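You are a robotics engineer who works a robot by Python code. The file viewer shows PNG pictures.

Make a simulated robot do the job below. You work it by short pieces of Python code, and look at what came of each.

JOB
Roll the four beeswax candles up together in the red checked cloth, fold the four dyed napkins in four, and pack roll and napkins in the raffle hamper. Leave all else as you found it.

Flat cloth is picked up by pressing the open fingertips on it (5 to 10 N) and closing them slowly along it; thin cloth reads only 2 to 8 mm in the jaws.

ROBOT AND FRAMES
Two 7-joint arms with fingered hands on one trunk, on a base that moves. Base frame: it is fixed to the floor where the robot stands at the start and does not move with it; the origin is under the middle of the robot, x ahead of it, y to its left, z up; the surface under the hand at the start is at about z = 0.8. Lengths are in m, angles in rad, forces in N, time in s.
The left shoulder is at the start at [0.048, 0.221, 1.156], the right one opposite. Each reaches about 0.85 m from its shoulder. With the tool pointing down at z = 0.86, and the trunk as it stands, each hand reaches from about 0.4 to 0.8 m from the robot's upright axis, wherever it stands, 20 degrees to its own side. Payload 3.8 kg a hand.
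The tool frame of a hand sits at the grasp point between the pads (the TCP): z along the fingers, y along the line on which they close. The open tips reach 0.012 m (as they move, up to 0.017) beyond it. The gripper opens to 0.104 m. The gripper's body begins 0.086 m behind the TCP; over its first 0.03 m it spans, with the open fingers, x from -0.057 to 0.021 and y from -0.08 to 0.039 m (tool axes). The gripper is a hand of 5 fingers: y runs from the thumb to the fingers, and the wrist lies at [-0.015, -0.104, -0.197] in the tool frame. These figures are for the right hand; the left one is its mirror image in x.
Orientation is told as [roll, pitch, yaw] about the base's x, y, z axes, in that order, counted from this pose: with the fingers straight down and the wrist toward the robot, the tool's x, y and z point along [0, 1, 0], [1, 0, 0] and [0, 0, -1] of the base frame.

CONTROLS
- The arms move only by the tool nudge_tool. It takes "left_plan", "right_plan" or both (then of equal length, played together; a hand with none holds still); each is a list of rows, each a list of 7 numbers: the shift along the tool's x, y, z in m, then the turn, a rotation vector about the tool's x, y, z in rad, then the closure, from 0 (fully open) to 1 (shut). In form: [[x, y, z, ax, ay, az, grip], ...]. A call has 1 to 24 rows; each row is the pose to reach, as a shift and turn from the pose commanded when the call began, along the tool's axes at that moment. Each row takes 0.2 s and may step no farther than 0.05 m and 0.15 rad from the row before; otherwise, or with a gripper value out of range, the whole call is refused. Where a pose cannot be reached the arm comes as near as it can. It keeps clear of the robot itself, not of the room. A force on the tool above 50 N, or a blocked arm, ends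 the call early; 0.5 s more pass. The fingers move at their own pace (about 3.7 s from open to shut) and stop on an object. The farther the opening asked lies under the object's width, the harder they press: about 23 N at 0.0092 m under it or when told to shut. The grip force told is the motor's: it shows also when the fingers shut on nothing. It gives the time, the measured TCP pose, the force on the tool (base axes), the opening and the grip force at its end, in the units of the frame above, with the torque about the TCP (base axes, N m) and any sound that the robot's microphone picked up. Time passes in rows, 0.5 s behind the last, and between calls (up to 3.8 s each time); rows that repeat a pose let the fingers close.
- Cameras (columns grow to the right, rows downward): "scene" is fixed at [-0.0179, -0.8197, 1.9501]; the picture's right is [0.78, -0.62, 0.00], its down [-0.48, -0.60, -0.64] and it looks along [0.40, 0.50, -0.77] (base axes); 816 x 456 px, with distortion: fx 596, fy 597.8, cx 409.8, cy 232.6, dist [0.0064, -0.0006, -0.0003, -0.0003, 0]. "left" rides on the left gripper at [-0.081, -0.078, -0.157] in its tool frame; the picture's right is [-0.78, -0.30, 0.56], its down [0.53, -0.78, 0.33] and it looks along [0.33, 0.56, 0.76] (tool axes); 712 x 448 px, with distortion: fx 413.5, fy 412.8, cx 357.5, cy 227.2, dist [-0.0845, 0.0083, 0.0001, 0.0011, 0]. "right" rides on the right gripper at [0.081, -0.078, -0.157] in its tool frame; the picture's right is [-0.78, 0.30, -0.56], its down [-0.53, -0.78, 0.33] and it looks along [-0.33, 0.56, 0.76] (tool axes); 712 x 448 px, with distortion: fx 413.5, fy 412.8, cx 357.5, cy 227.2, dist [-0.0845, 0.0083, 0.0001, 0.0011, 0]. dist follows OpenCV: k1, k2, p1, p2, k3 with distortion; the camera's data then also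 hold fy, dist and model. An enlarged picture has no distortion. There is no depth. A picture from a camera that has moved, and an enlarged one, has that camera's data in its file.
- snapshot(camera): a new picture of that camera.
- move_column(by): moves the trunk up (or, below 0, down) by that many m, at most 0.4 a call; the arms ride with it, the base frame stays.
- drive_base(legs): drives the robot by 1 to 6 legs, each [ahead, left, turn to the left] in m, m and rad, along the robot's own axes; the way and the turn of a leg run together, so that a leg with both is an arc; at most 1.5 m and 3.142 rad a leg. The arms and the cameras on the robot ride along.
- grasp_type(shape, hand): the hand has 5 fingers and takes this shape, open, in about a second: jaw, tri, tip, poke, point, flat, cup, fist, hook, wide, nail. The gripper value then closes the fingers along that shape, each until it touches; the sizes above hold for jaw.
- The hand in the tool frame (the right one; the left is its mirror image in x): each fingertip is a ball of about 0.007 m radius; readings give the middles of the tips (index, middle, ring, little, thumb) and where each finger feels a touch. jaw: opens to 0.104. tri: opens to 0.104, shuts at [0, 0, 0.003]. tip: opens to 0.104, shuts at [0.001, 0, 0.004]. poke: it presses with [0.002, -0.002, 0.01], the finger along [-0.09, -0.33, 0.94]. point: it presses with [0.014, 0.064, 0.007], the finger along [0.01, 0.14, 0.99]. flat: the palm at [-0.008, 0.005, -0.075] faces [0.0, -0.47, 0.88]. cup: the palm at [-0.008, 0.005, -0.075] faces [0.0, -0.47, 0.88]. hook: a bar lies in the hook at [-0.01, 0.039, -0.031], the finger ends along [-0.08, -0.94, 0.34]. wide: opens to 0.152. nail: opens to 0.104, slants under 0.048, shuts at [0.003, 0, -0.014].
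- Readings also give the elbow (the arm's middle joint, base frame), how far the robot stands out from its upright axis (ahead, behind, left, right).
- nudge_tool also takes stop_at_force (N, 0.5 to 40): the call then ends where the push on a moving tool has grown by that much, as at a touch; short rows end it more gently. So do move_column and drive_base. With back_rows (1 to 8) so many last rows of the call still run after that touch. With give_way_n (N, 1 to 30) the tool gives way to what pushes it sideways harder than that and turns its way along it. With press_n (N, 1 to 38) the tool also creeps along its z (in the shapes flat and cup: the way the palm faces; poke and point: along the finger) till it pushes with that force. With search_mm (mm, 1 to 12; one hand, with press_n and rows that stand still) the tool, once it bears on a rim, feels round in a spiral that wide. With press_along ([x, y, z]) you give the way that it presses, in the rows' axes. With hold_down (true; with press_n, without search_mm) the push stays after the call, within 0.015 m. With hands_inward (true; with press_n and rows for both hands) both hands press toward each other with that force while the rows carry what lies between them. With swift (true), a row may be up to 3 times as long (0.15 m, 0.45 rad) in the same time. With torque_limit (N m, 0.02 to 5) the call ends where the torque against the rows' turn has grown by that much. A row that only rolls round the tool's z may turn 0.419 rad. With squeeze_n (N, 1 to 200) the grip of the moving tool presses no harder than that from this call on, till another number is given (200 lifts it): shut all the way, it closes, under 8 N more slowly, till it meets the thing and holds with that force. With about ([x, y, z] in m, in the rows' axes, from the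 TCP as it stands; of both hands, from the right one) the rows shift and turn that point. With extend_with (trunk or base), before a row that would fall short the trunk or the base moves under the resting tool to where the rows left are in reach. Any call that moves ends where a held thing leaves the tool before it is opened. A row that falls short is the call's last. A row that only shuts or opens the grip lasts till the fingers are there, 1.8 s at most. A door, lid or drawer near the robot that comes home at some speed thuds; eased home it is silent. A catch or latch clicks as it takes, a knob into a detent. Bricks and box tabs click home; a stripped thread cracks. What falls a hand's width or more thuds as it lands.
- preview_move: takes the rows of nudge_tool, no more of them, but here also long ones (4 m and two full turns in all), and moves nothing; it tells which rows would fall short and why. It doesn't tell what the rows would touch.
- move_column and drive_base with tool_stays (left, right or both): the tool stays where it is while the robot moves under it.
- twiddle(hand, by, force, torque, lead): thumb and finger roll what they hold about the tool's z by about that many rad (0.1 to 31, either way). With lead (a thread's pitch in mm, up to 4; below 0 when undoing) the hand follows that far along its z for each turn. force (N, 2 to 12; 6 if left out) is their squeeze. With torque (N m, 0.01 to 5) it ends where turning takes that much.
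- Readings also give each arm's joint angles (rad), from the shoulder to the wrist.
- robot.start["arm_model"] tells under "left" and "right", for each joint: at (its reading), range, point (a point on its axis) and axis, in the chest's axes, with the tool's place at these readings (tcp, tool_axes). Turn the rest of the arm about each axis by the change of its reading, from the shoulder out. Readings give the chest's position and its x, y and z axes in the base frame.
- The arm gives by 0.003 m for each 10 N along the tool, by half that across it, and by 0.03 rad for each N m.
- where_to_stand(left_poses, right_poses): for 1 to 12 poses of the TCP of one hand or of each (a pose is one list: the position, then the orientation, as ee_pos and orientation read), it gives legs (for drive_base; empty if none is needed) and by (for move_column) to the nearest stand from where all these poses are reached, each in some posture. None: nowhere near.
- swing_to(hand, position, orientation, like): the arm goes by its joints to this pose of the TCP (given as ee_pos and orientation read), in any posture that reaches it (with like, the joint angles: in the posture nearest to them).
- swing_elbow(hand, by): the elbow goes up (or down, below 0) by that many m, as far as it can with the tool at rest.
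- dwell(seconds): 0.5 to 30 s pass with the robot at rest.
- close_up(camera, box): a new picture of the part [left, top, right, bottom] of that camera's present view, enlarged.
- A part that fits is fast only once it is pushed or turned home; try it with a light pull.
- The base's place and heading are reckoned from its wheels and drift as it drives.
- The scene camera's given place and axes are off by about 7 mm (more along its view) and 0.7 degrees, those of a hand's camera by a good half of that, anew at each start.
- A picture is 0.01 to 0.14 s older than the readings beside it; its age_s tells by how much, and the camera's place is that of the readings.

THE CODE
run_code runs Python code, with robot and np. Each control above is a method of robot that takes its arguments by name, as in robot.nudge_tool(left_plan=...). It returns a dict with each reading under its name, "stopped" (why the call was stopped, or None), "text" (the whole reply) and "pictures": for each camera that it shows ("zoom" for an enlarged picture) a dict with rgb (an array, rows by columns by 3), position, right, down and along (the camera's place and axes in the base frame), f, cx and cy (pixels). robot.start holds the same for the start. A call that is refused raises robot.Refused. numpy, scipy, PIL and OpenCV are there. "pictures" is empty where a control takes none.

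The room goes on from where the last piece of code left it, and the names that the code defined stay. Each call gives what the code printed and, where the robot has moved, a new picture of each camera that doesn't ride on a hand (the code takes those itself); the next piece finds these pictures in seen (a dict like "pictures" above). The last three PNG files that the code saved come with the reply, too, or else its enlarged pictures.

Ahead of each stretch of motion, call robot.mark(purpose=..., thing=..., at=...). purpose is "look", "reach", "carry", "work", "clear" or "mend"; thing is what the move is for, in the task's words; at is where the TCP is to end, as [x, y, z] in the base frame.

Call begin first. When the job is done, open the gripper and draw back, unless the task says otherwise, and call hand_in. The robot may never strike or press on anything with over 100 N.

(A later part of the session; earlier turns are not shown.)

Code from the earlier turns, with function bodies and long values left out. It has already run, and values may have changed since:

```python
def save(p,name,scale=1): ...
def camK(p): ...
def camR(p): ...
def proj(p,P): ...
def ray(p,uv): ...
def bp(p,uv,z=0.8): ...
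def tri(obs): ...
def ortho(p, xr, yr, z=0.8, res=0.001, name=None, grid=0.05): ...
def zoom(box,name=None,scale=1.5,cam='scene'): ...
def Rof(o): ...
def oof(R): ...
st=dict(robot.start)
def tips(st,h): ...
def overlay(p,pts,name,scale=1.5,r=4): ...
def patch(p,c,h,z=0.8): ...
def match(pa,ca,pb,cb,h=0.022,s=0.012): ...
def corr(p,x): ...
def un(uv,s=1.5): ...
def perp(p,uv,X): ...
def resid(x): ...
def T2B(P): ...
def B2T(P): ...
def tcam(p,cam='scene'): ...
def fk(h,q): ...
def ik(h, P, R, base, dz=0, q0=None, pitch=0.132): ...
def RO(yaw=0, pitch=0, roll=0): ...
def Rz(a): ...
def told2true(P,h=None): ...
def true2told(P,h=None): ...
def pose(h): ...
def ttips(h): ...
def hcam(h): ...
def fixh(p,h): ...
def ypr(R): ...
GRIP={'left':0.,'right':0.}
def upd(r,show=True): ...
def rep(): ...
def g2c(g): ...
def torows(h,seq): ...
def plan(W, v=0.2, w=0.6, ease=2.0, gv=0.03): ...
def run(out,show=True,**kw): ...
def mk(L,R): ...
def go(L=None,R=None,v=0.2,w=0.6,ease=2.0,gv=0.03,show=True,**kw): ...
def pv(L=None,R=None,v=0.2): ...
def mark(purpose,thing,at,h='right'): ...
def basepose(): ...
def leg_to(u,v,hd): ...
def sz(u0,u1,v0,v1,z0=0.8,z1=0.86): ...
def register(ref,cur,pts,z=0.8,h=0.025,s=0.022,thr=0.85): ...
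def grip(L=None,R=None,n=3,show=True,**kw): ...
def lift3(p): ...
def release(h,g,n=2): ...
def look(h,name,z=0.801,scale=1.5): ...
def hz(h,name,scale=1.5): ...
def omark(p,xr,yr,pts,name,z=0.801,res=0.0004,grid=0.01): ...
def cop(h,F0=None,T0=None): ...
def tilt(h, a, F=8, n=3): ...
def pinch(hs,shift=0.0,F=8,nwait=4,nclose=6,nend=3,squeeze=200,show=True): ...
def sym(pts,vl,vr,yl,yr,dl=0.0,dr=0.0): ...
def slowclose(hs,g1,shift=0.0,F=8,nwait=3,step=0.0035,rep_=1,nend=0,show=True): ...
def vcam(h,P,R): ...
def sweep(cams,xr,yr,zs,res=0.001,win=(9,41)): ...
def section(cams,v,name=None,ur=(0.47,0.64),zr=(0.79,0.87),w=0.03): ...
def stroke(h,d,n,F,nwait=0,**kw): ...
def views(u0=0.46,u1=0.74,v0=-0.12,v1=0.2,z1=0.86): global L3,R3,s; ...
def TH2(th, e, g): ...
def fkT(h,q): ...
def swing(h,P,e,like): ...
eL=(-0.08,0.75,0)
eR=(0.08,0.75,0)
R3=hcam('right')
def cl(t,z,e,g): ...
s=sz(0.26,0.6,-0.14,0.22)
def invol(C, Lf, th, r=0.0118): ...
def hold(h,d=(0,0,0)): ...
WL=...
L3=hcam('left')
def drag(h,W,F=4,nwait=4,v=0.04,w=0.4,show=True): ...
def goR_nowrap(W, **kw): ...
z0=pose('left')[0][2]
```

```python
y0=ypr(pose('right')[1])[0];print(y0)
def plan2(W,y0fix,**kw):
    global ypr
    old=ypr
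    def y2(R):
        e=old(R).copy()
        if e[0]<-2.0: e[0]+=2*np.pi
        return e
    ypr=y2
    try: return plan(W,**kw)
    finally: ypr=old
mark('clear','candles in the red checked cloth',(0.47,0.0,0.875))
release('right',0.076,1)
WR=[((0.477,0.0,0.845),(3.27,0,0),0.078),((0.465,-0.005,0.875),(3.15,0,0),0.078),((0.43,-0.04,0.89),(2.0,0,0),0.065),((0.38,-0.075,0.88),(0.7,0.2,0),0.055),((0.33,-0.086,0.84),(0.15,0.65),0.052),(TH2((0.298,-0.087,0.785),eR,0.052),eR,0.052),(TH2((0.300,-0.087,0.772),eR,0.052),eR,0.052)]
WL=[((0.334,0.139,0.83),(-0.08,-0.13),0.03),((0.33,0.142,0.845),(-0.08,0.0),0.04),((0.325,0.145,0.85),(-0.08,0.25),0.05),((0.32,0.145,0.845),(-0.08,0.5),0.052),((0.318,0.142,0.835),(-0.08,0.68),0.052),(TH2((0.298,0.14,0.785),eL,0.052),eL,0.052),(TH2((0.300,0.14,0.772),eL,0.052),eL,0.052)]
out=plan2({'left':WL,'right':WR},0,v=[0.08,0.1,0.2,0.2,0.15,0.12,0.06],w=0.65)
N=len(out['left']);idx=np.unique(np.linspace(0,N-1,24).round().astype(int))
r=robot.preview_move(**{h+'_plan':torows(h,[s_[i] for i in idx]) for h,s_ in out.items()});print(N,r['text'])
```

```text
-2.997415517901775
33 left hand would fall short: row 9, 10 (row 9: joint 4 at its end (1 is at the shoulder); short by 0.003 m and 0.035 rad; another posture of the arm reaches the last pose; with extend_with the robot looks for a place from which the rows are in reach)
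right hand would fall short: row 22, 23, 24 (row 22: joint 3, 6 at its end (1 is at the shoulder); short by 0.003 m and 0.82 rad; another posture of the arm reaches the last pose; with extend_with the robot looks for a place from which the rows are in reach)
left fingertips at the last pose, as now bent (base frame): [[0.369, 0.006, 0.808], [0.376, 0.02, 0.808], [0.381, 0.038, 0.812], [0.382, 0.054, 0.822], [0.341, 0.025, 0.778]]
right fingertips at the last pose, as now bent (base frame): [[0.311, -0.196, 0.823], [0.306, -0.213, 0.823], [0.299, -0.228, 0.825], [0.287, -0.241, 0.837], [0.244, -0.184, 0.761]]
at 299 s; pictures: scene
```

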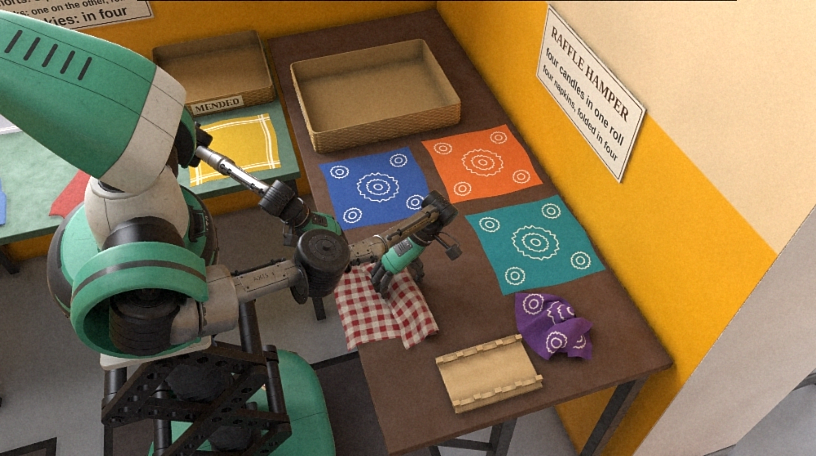

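```python
WR=[((0.477,0.0,0.845),(3.27,0,0),0.078),((0.47,-0.005,0.875),(3.1,0,0),0.078),((0.465,-0.04,0.885),(1.8,0,0),0.065),((0.44,-0.075,0.88),(0.5,0.0,0),0.055),((0.39,-0.085,0.865),(0.12,0.3),0.052),((0.335,-0.087,0.835),(0.08,0.65),0.052),(TH2((0.298,-0.087,0.785),eR,0.052),eR,0.052),(TH2((0.300,-0.087,0.772),eR,0.052),eR,0.052)]
WL=[((0.334,0.139,0.83),(-0.08,-0.13),0.03),((0.338,0.145,0.84),(-0.08,-0.05),0.036),((0.345,0.16,0.845),(-0.08,0.1),0.045),((0.345,0.165,0.845),(-0.08,0.3),0.052),((0.335,0.155,0.84),(-0.08,0.5),0.052),((0.322,0.145,0.83),(-0.08,0.68),0.052),(TH2((0.298,0.14,0.785),eL,0.052),eL,0.052),(TH2((0.300,0.14,0.772),eL,0.052),eL,0.052)]
out=plan2({'left':WL,'right':WR},0,v=[0.08,0.1,0.2,0.2,0.15,0.15,0.12,0.06],w=0.65)
N=len(out['left']);idx=np.unique(np.linspace(0,N-1,24).round().astype(int))
r=robot.preview_move(**{h+'_plan':torows(h,[s_[i] for i in idx]) for h,s_ in out.items()});print(N,r['text'])
```

```text
36 right hand would fall short: row 20, 21, 22, 23, 24 (row 20: joint 7 at its end (1 is at the shoulder); short by 0.008 m and 1.501 rad; another posture of the arm reaches the last pose; with extend_with the robot looks for a place from which the rows are in reach)
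left fingertips at the last pose, as now bent (base frame): [[0.369, 0.006, 0.808], [0.377, 0.021, 0.809], [0.381, 0.038, 0.812], [0.382, 0.054, 0.822], [0.341, 0.025, 0.778]]
right fingertips at the last pose, as now bent (base frame): [[0.311, -0.196, 0.823], [0.306, -0.213, 0.823], [0.299, -0.228, 0.825], [0.287, -0.241, 0.837], [0.244, -0.184, 0.761]]
at 300 s; pictures: scene
```

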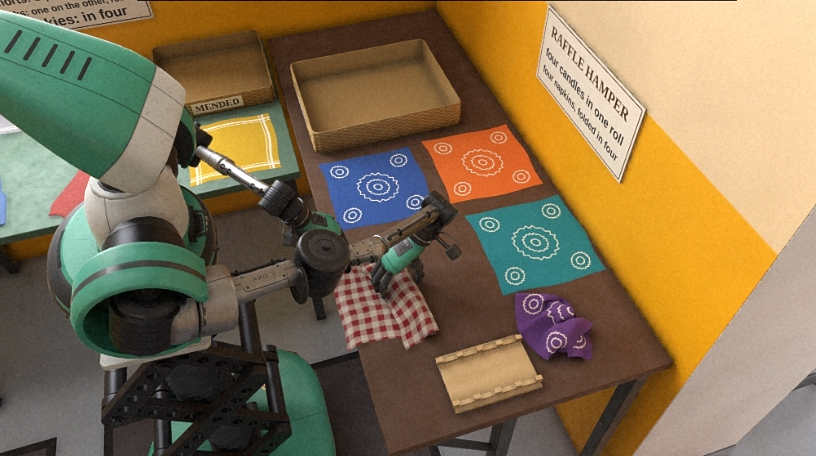

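```python
out=plan2({'left':WL[:4],'right':WR[:3]+[((0.45,-0.07,0.88),(0.4,0.0,0),0.055)]},0,v=[0.08,0.1,0.2,0.2],w=0.65)
run(out)
print(np.round(st['right_joint angles'],2),np.round(st['left_joint angles'],2),np.round(B2T(st['right_elbow']),2))
pv(L=WL[4:],R=WR[4:])
views(0.28,0.6,-0.17,0.2,0.86)
ortho(s,(0.28,0.6),(-0.18,0.22),z=0.802,res=0.0005,name='d.png',grid=0.02)
```

```text
t 306.7 stopped None
  left [0.3444 0.1656 0.8448] ypr [-0.078  0.302 -0.003] F [0.4 0.8 0.4] gap 0.0505 gf 0.0
  right [ 0.4489 -0.0709  0.8797] ypr [ 0.402  0.007 -0.002] F [-0.3  0.2 -0.2] gap 0.056 gf 0.1
  | left joints allow a turn about the tool's z of: [1.047, -1.571] | right joints allow a turn about the tool's z of: [2.094, -3.665]
[ 1.    0.91 -1.32  2.12  0.61 -1.09  0.88] [-0.12  1.03 -0.75  2.48 -0.4  -1.11  1.28] [ 0.21 -0.41  1.09]
9 rows; every row is in reach
left fingertips at the last pose, as now bent (base frame): [[0.377, 0.002, 0.817], [0.384, 0.018, 0.817], [0.388, 0.033, 0.82], [0.388, 0.051, 0.83], [0.334, 0.029, 0.772]]
right fingertips at the last pose, as now bent (base frame): [[0.304, -0.194, 0.816], [0.299, -0.21, 0.816], [0.293, -0.226, 0.82], [0.281, -0.238, 0.829], [0.251, -0.185, 0.769]]
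at 307 s; pictures: scene, b.png, c.png, d.png
```

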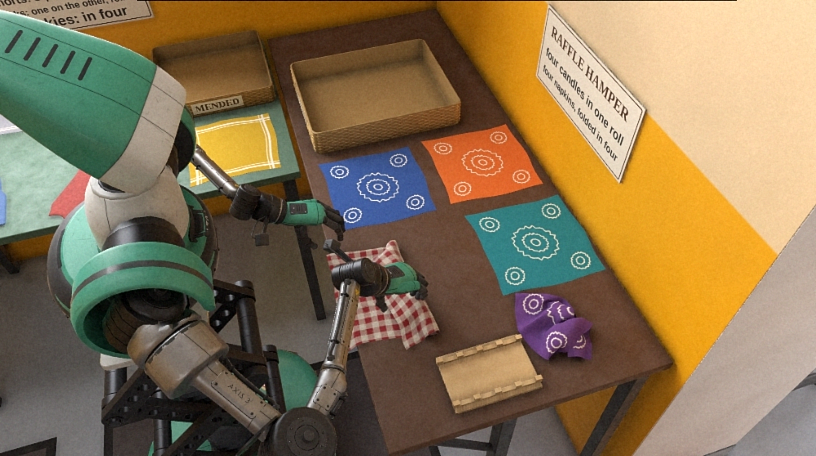

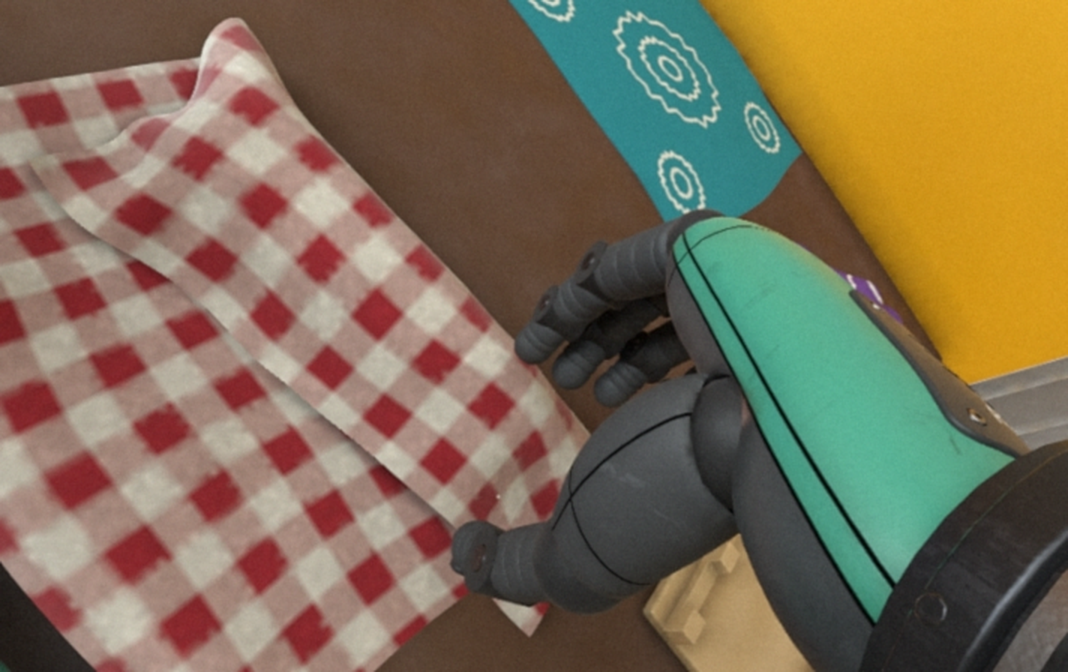

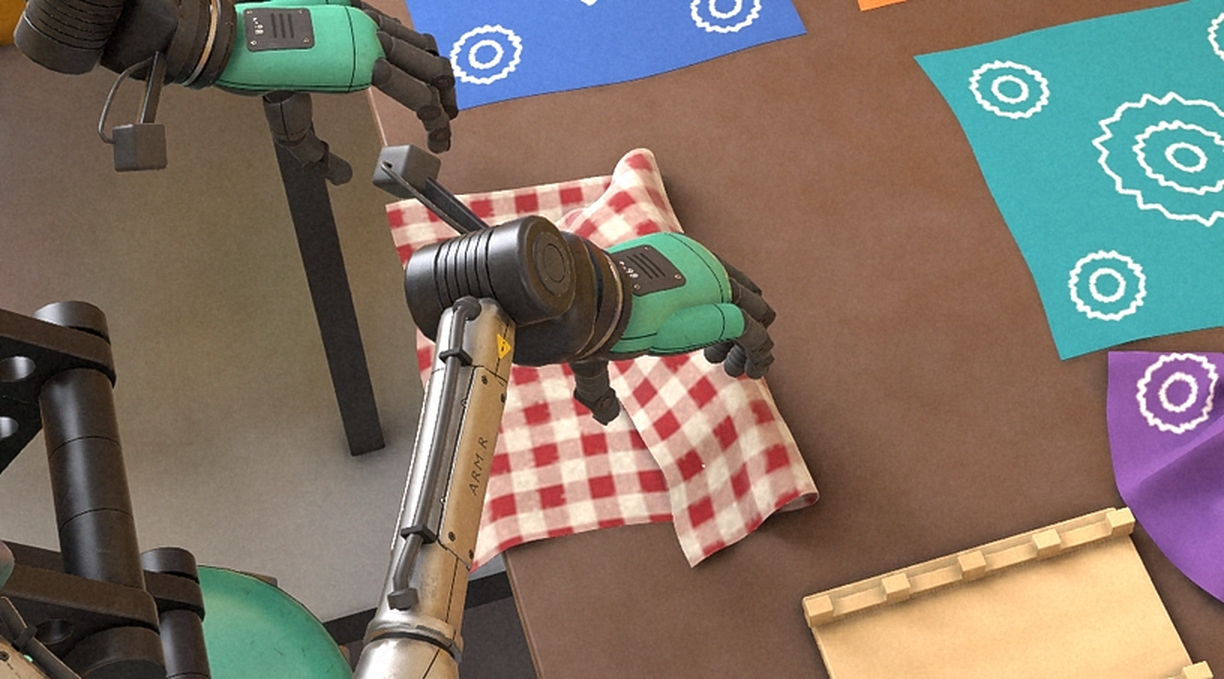

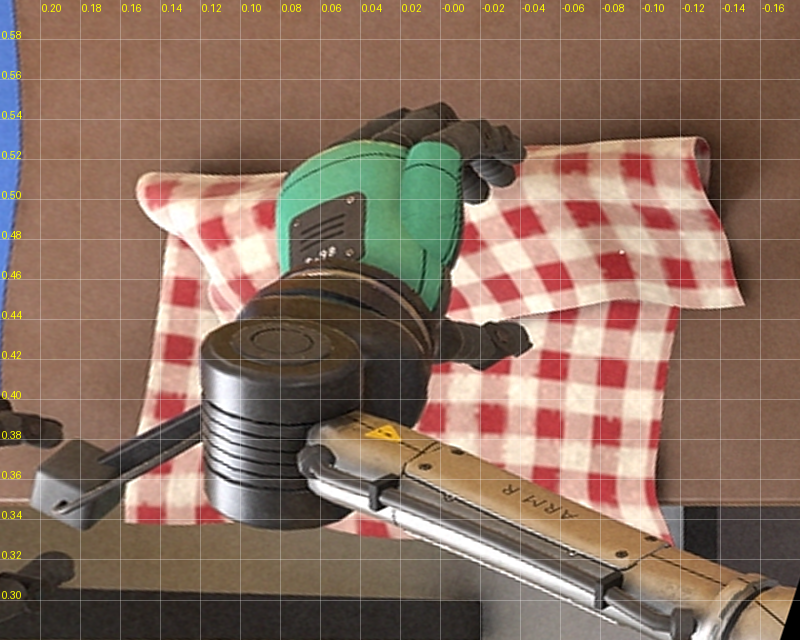

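```python
mark('reach','tail of the red checked cloth',TH2((0.332,-0.087,0.793),eR,0.05))
WR2=[((0.39,-0.085,0.865),(0.12,0.3),0.052),((0.335,-0.087,0.835),(0.08,0.65),0.052),(TH2((0.298,-0.087,0.785),eR,0.052),eR,0.052),(TH2((0.302,-0.087,0.772),eR,0.052),eR,0.052)]
WL2=[((0.342,0.155,0.84),(-0.08,0.5),0.052),((0.338,0.142,0.825),(-0.08,0.7),0.055),(TH2((0.317,0.135,0.785),eL,0.055),eL,0.055),(TH2((0.319,0.135,0.768),eL,0.055),eL,0.055)]
go(L=WL2,R=WR2,v=[0.15,0.15,0.12,0.06])
print(np.round(ttips('left'),4),np.round(ttips('right'),4))
views(0.28,0.6,-0.17,0.2,0.86)
z1=sz(0.29,0.38,0.10,0.18,0.77,0.82);overlay(z1,np.r_[ttips('left'),[[0.349,0.2,0.8],[0.349,0.185,0.8]]],'d.png')
```

```text
t 309.2 stopped None
  left [0.343  0.1325 0.7943] ypr [-0.08   0.751  0.003] F [0.4 1.2 0.5] gap 0.0542 gf 0.1
  right [ 0.3245 -0.0842  0.7979] ypr [ 0.077  0.743 -0.   ] F [-0.6  0.3 -0.6] gap 0.052 gf 0.0
  | left joints allow a turn about the tool's z of: [5.061, -1.396] | right joints allow a turn about the tool's z of: [0.0, -5.061]
[[0.37   0.1244 0.8146]
 [0.3716 0.1417 0.8142]
 [0.3711 0.1574 0.8188]
 [0.3652 0.1727 0.828 ]
 [0.3196 0.1343 0.768 ]] [[ 0.3507 -0.0766  0.8174]
 [ 0.3524 -0.0933  0.8175]
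 [ 0.3518 -0.1101  0.821 ]
 [ 0.3457 -0.1261  0.8312]
 [ 0.3017 -0.0858  0.7734]]
at 309 s; pictures: scene, b.png, c.png, d.png
```

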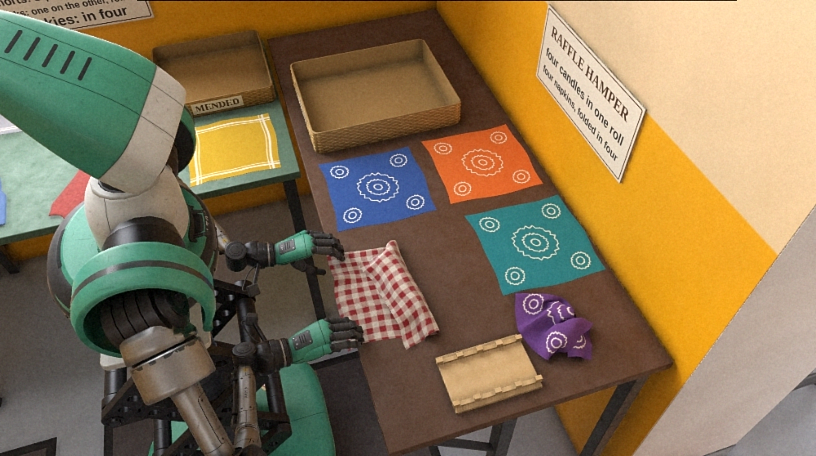

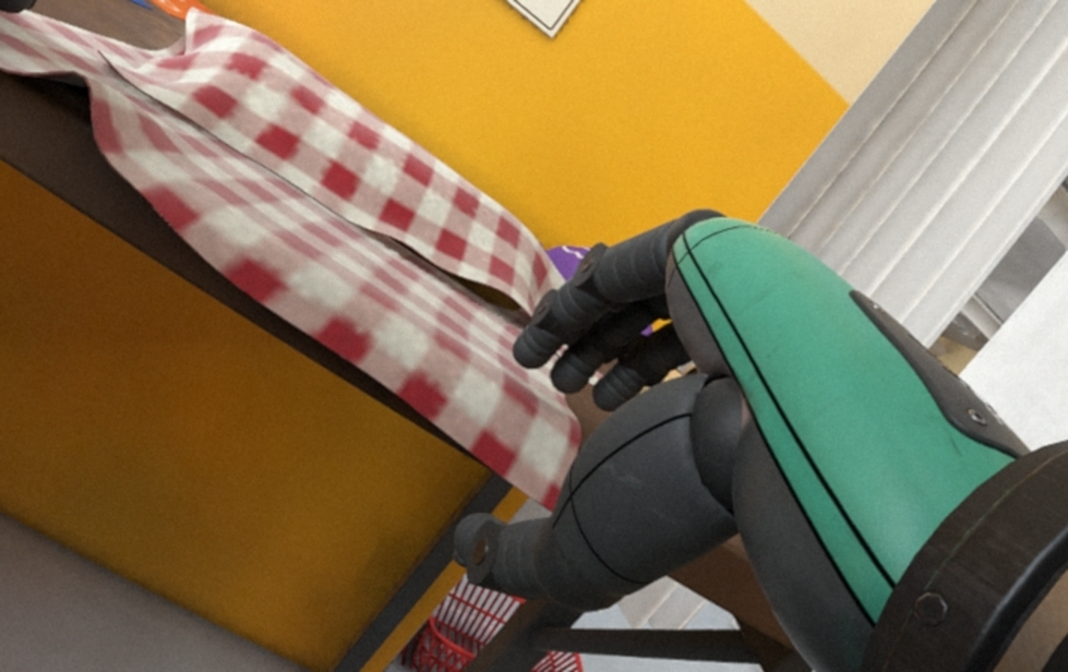

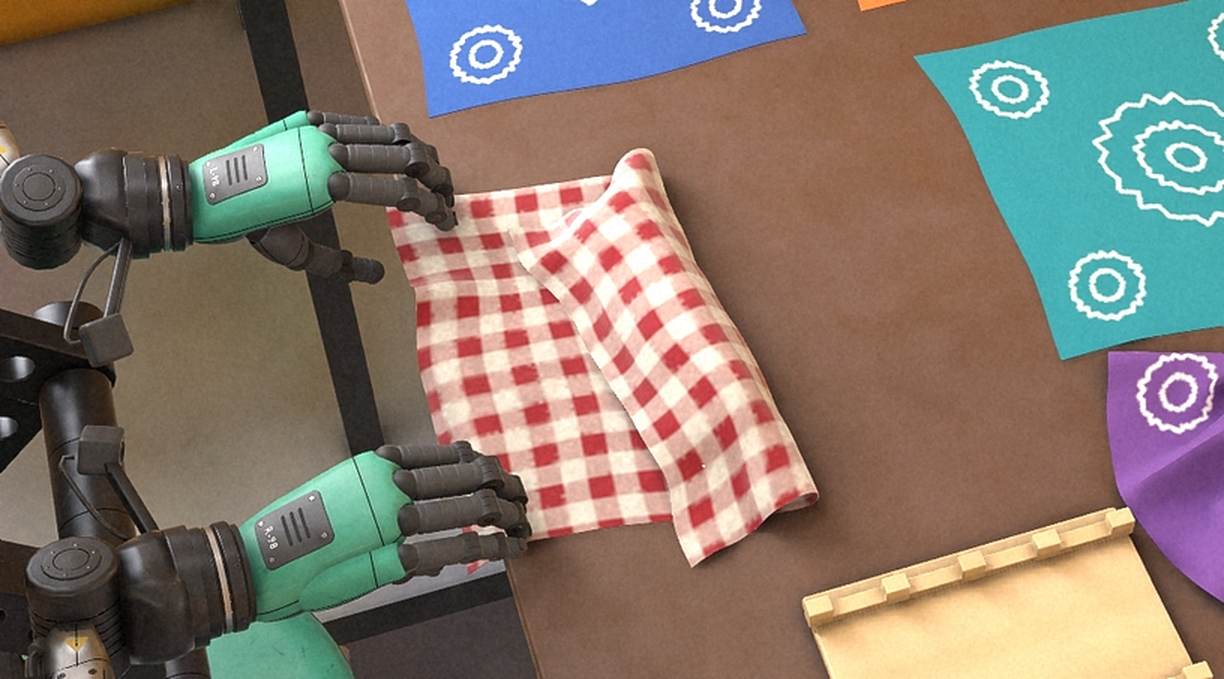

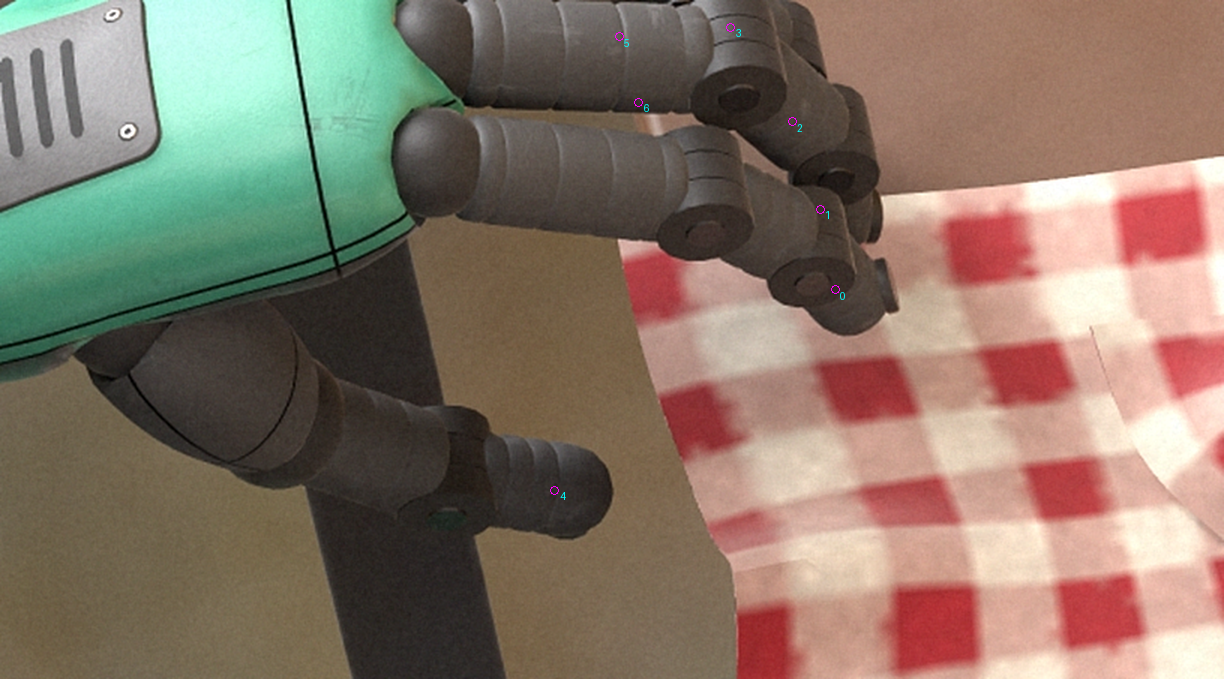

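```python
pl=pose('left')[0]
go(R=[(TH2((0.315,-0.087,0.767),eR,0.058),eR,0.058),(TH2((0.330,-0.087,0.770),eR,0.056),eR,0.056),(TH2((0.332,-0.087,0.795),eR,0.05),eR,0.05)],L=[(pl+[0,0,-0.001],eL,None),(pl+[0,0,-0.002],eL,None),(pl+[0,0,-0.003],eL,None)],v=0.06,show=False)
stroke('left',(-0.015,0,0),5,3,nwait=3)
pl=pose('left')[0];print(np.round(ttips('left'),4))
go(L=[(pl+[0,0,0.008],eL,None),(TH2((0.329,0.134,0.772),eL,0.055),eL,0.053),(TH2((0.334,0.134,0.793),eL,0.05),eL,0.05)],v=0.06)
views(0.28,0.6,-0.17,0.2,0.86)
```

```text
t 313.0 stopped None
  left [0.3284 0.1328 0.7865] ypr [-0.082  0.752  0.004] F [1.8 0.5 2.7] gap 0.0558 gf 0.0
  right [ 0.3541 -0.0858  0.8198] ypr [ 0.08   0.751 -0.005] F [-0.   0.3 -0.7] gap 0.05 gf 0.1
  | left joints allow a turn about the tool's z of: [5.061, 0.0]
[[0.3565 0.1239 0.8078]
 [0.3583 0.1434 0.808 ]
 [0.3565 0.1576 0.811 ]
 [0.3506 0.1729 0.8202]
 [0.305  0.1347 0.7602]]
t 314.7 stopped None
  left [0.3555 0.1324 0.8169] ypr [-0.075  0.747 -0.007] F [0.7 1.  0.6] gap 0.0503 gf 0.1
  right [ 0.3541 -0.0857  0.8199] ypr [ 0.08   0.751 -0.005] F [-0.1  0.3 -0.8] gap 0.05 gf 0.1
  | left joints allow a turn about the tool's z of: [5.236, -1.396]
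at 315 s; pictures: scene, a.png, b.png, c.png
```

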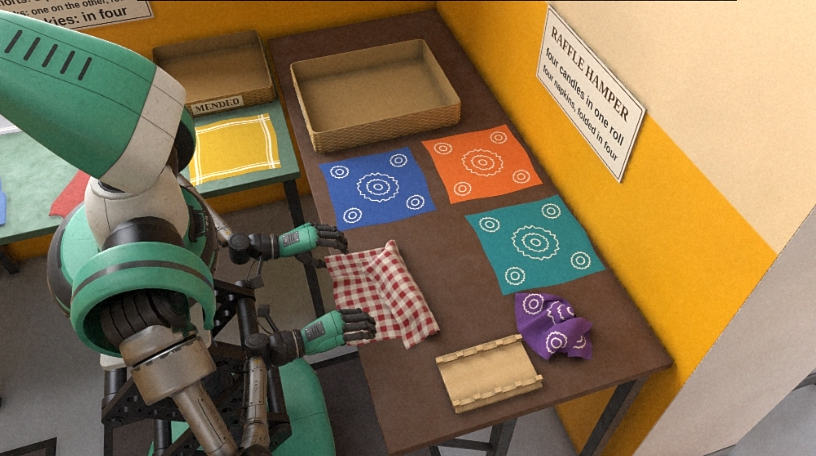

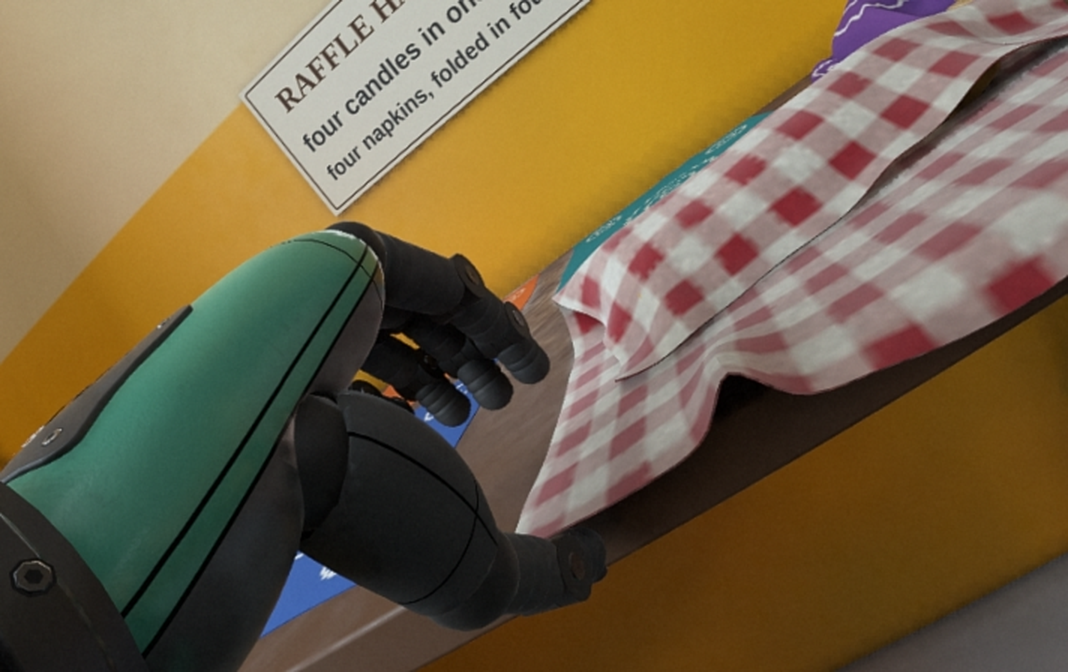

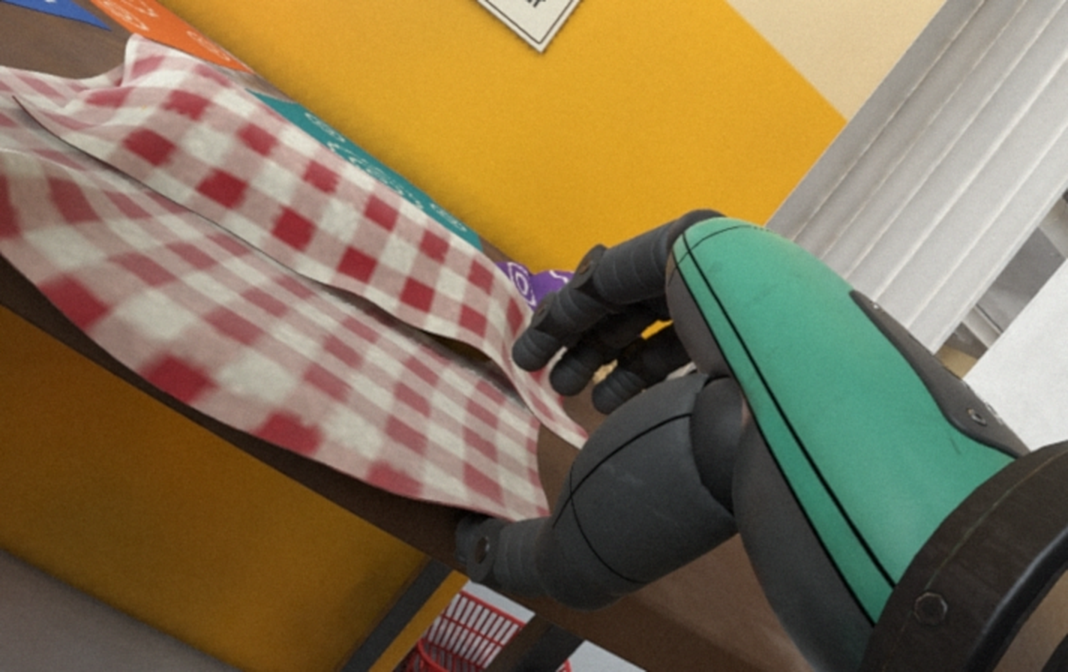

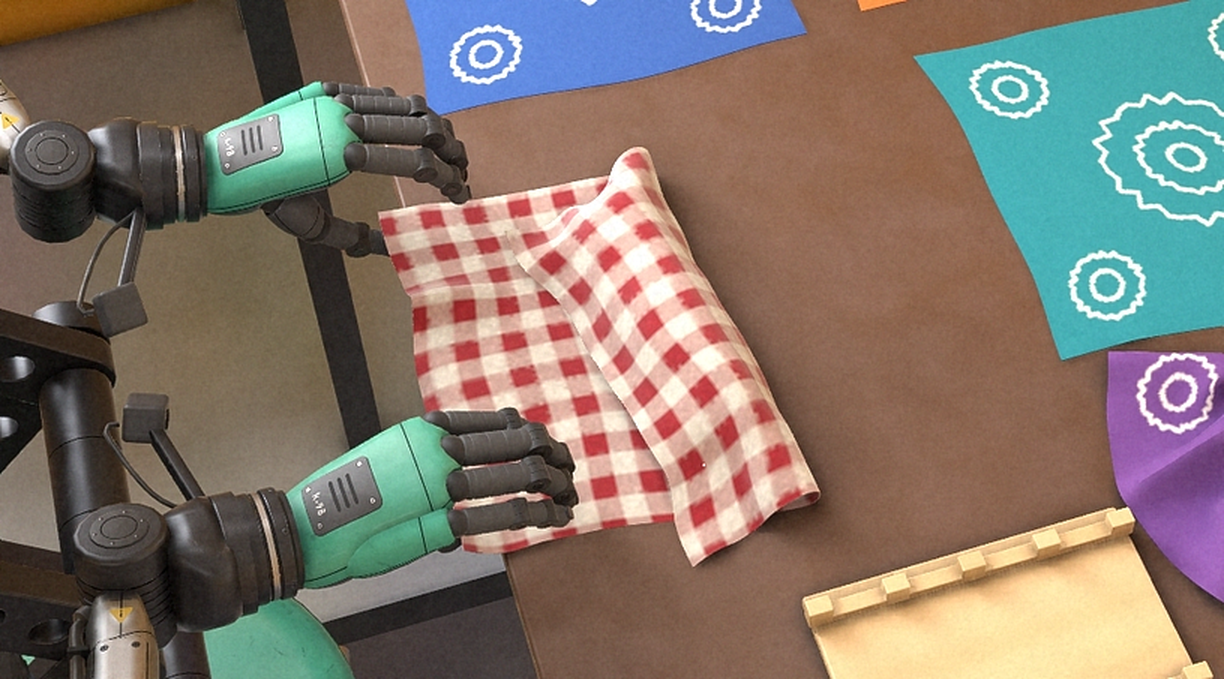

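```python
tL=(0.335,0.134);tR=(0.333,-0.087)
go(L=[cl(tL,0.797,eL,0.05),cl(tL,0.804,eL,0.035),cl(tL,0.806,eL,0.018),cl(tL,0.808,eL,0.0)],
   R=[cl(tR,0.798,eR,0.05),cl(tR,0.803,eR,0.035),cl(tR,0.805,eR,0.018),cl(tR,0.806,eR,0.0)],v=0.06,gv=0.022,squeeze_n=200,show=False)
grip(L=0,R=0,n=2)
hz('left','a.png');hz('right','b.png');s=sz(0.28,0.6,-0.17,0.2)
ortho(s,(0.30,0.58),(-0.18,0.20),z=0.812,res=0.0004,name='c.png',grid=0.02)
```

```text
t 319.1 stopped None
  left [0.339  0.1337 0.8161] ypr [-0.083  0.749  0.004] F [1.  0.8 0.8] gap 0.0 gf 23.0
  right [ 0.3371 -0.0868  0.8141] ypr [0.084 0.754 0.005] F [0.3 0.3 0.1] gap 0.0 gf 23.1
  | left_mean force: [1.15, 0.45, 0.86] | right_mean force: [0.29, 0.18, -0.06] | left joints allow a turn about the tool's z of: [5.061, -1.396] | right joints allow a turn about the tool's z of: [2.443, -5.061]
at 319 s; pictures: scene, a.png, b.png, c.png
```

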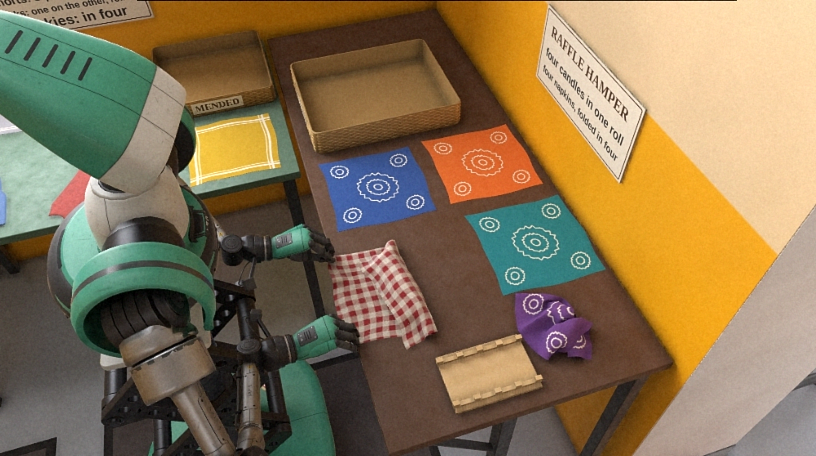

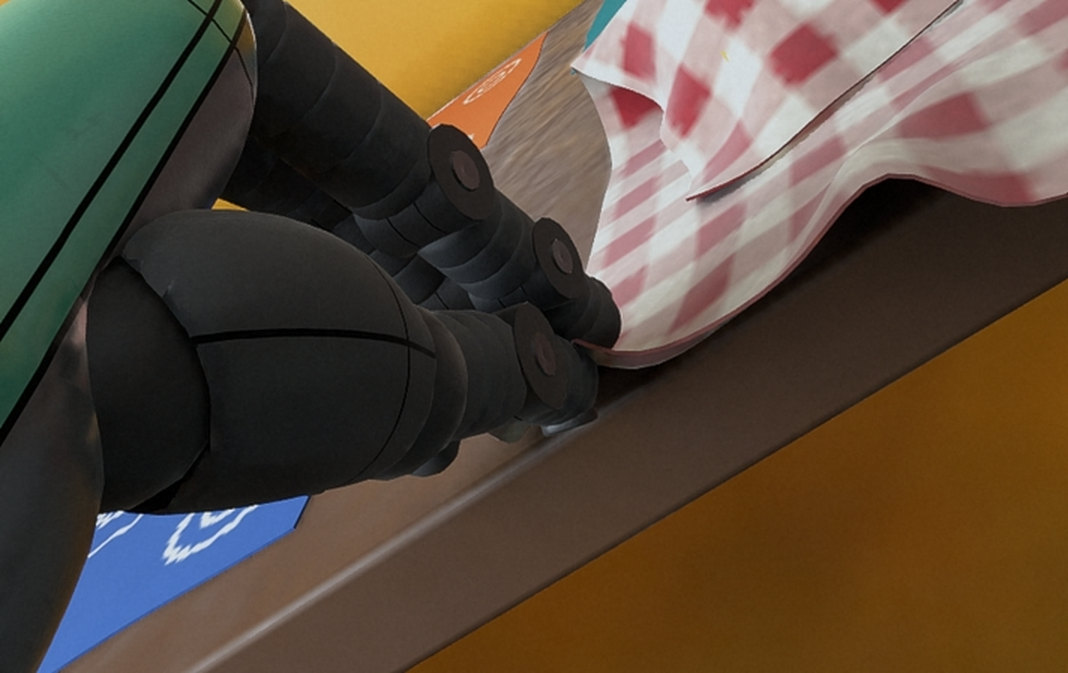

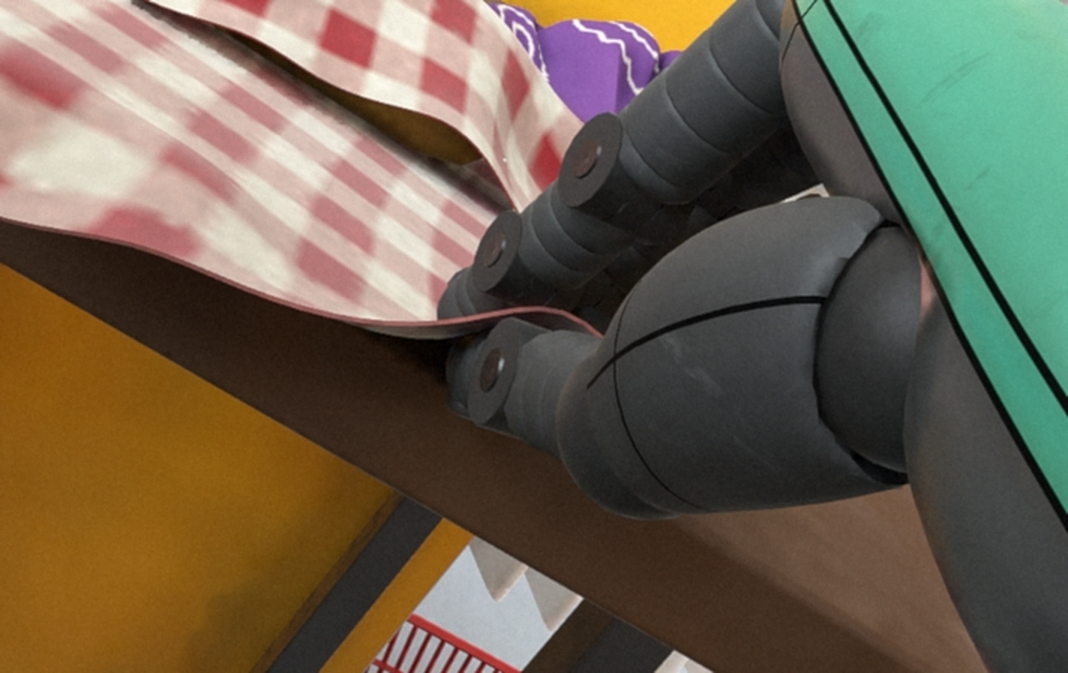

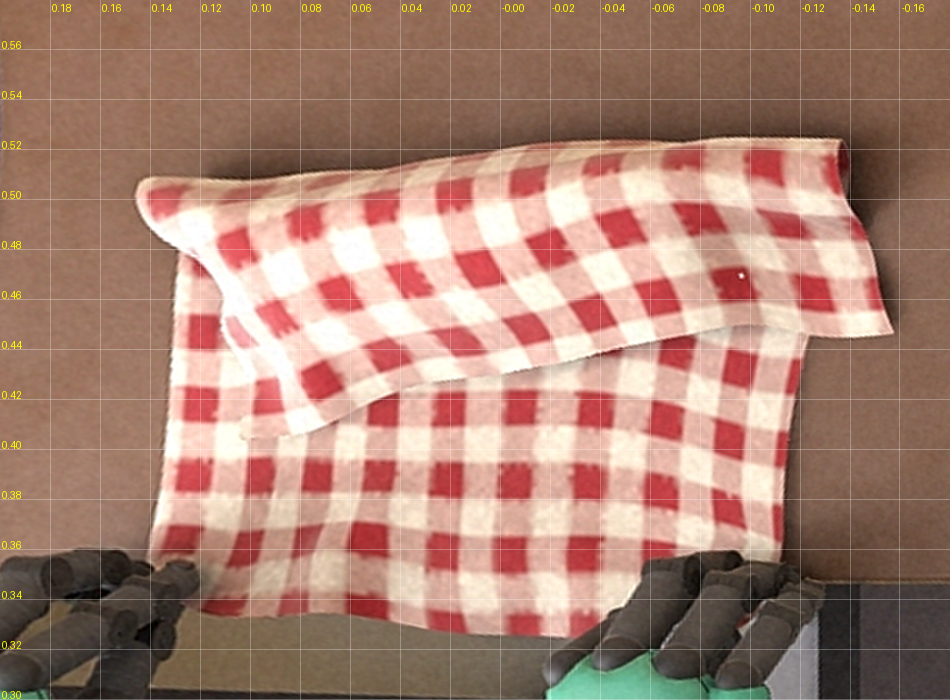

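```python
C=[(0,0.8128),(0.0315,0.831),(0.042,0.8128)]
ths=np.radians([165,140,115,90,65,40,15]);pit=[0.72,0.58,0.33,0.05,-0.22,-0.4,-0.5];sl=[0.004,0.005,0.005,0.005,0.004,0.003,0.003]
WL=[];WR=[]
for th,pt,k in zip(ths,pit,sl):
    for W,u0,Lf,v0,yw,dv in((WL,0.440,0.099,0.1337,-0.08,0.010),(WR,0.470,0.134,-0.0868,0.08,0.014)):
        q=invol(C,Lf-k,th,r=0.0128);e=(yw,pt,0);fr=(q[0]+Lf)/(Lf*1.55)
        P=np.array([u0+q[0],v0+dv*fr,q[1]+0.002])-RO(*e)@[0,0,0.003];W.append((P,e,0.0))
print(np.round([w[0] for w in WL],3),np.round([w[0] for w in WR],3))
mark('work','red checked cloth over the candles',(0.55,-0.073,0.828))
pv(WL,WR,0.09)
go(WL,WR,v=0.08,w=0.5)
views(0.36,0.62,-0.17,0.2,0.9)
```

```text
[[0.346 0.134 0.828]
 [0.365 0.136 0.862]
 [0.394 0.137 0.884]
 [0.427 0.139 0.892]
 [0.458 0.141 0.886]
 [0.483 0.143 0.869]
 [0.492 0.143 0.854]] [[ 0.342 -0.086  0.837]
 [ 0.368 -0.085  0.885]
 [ 0.409 -0.082  0.916]
 [ 0.457 -0.079  0.927]
 [ 0.503 -0.076  0.918]
 [ 0.539 -0.073  0.891]
 [ 0.555 -0.072  0.863]]
18 rows; every row is in reach
left fingertips at the last pose, as now bent (base frame): [[0.514, -0.042, 0.846], [0.522, -0.025, 0.847], [0.526, -0.009, 0.852], [0.54, 0.002, 0.863], [0.512, -0.032, 0.851]]
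right fingertips at the last pose, as now bent (base frame): [[0.499, -0.253, 0.855], [0.493, -0.269, 0.856], [0.489, -0.286, 0.859], [0.493, -0.303, 0.869], [0.491, -0.257, 0.86]]
t 323.6 stopped None
  left [0.4919 0.1433 0.8533] ypr [-0.08  -0.496  0.   ] F [0.4 0.1 0.6] gap 0.0 gf 23.0
  right [ 0.555  -0.0715  0.8625] ypr [ 0.078 -0.499  0.   ] F [-0.8  0.4 -0.6] gap 0.0 gf 22.7
  | left joints allow a turn about the tool's z of: [1.745, -1.745] | right joints allow a turn about the tool's z of: [1.222, -1.222]
at 324 s; pictures: scene, a.png, b.png, c.png
```

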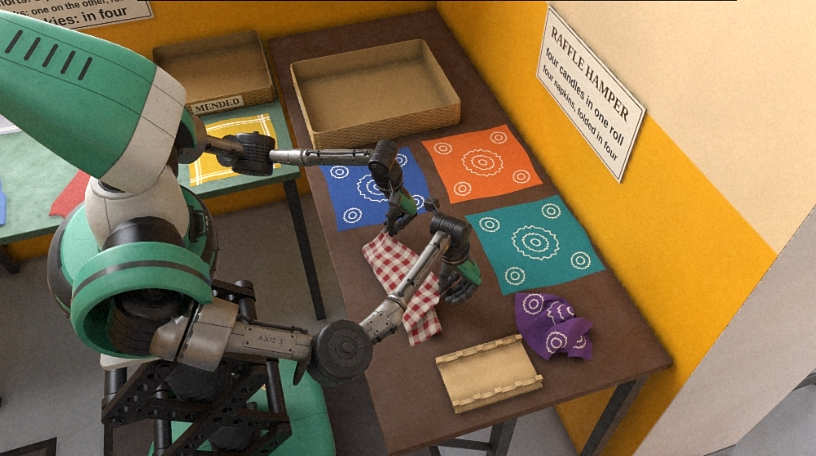

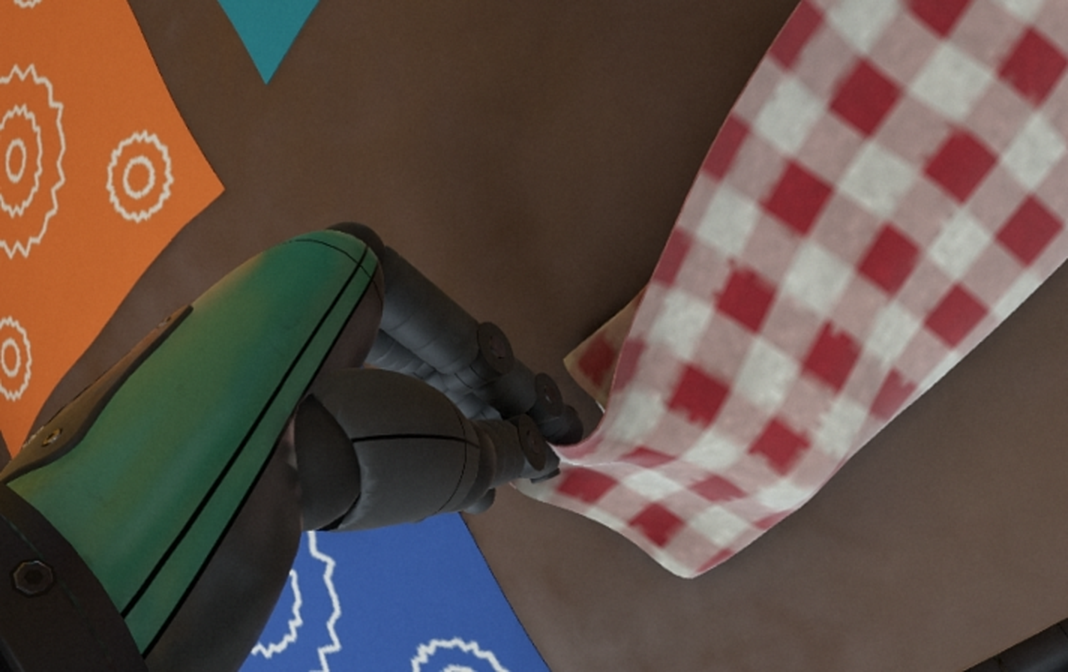

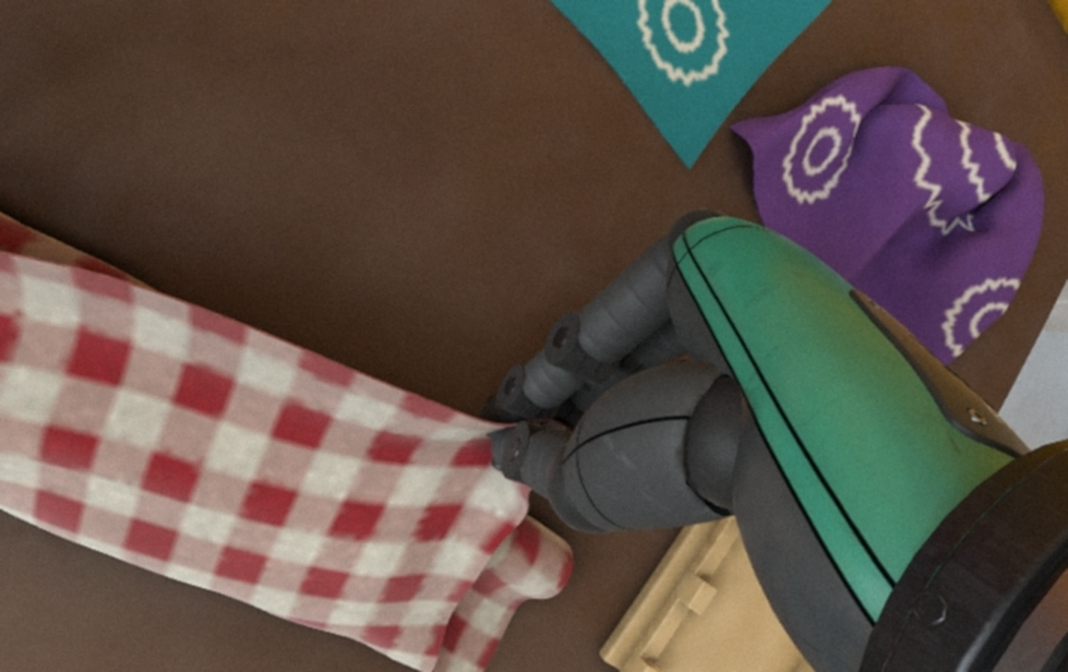

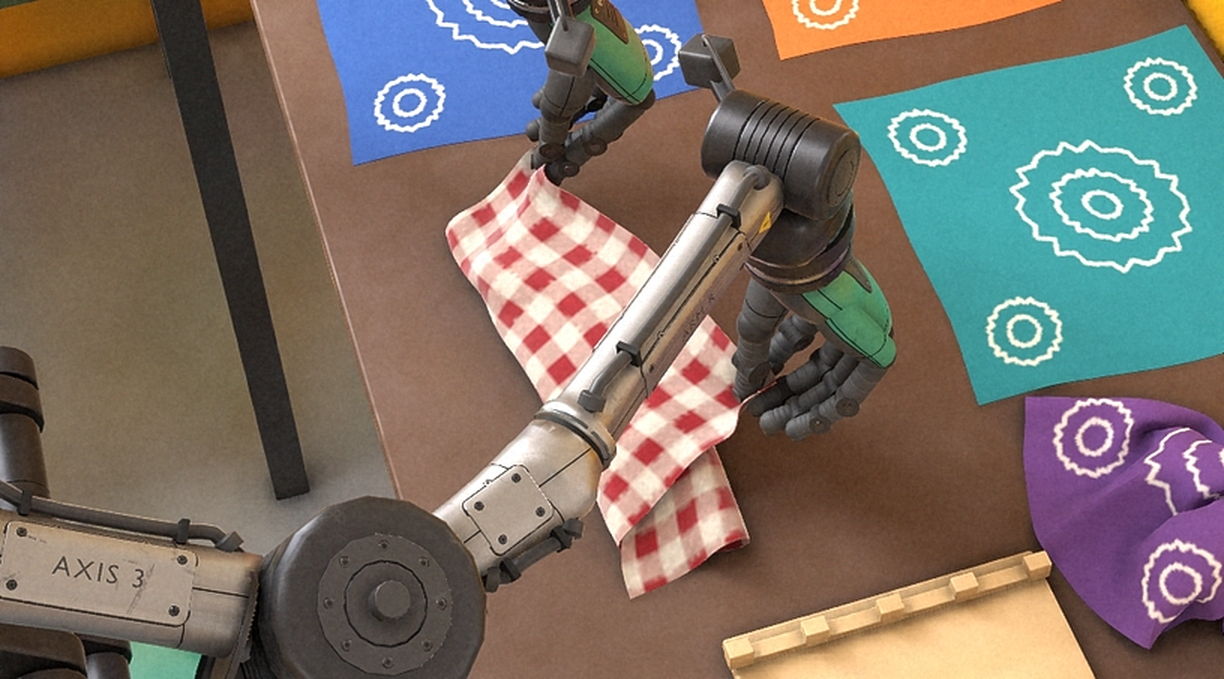

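```python
for q in[(612,535),(597,495),(542,400),(500,335),(478,290),(446,232),(748,542)]: print(np.round(bp(s,un(q),0.812),3))
ortho(R3,(0.40,0.60),(-0.16,0.2),z=0.815,res=0.0004,name='b.png',grid=0.02)
ortho(L3,(0.40,0.60),(-0.16,0.2),z=0.815,res=0.0004,name='c.png',grid=0.02)
```

```text
[ 0.46  -0.111  0.812]
[ 0.46  -0.082  0.812]
[ 0.448 -0.007  0.812]
[0.437 0.048 0.812]
[0.433 0.086 0.812]
[0.426 0.138 0.812]
[ 0.534 -0.139  0.812]
at 324 s; pictures: b.png, c.png
```

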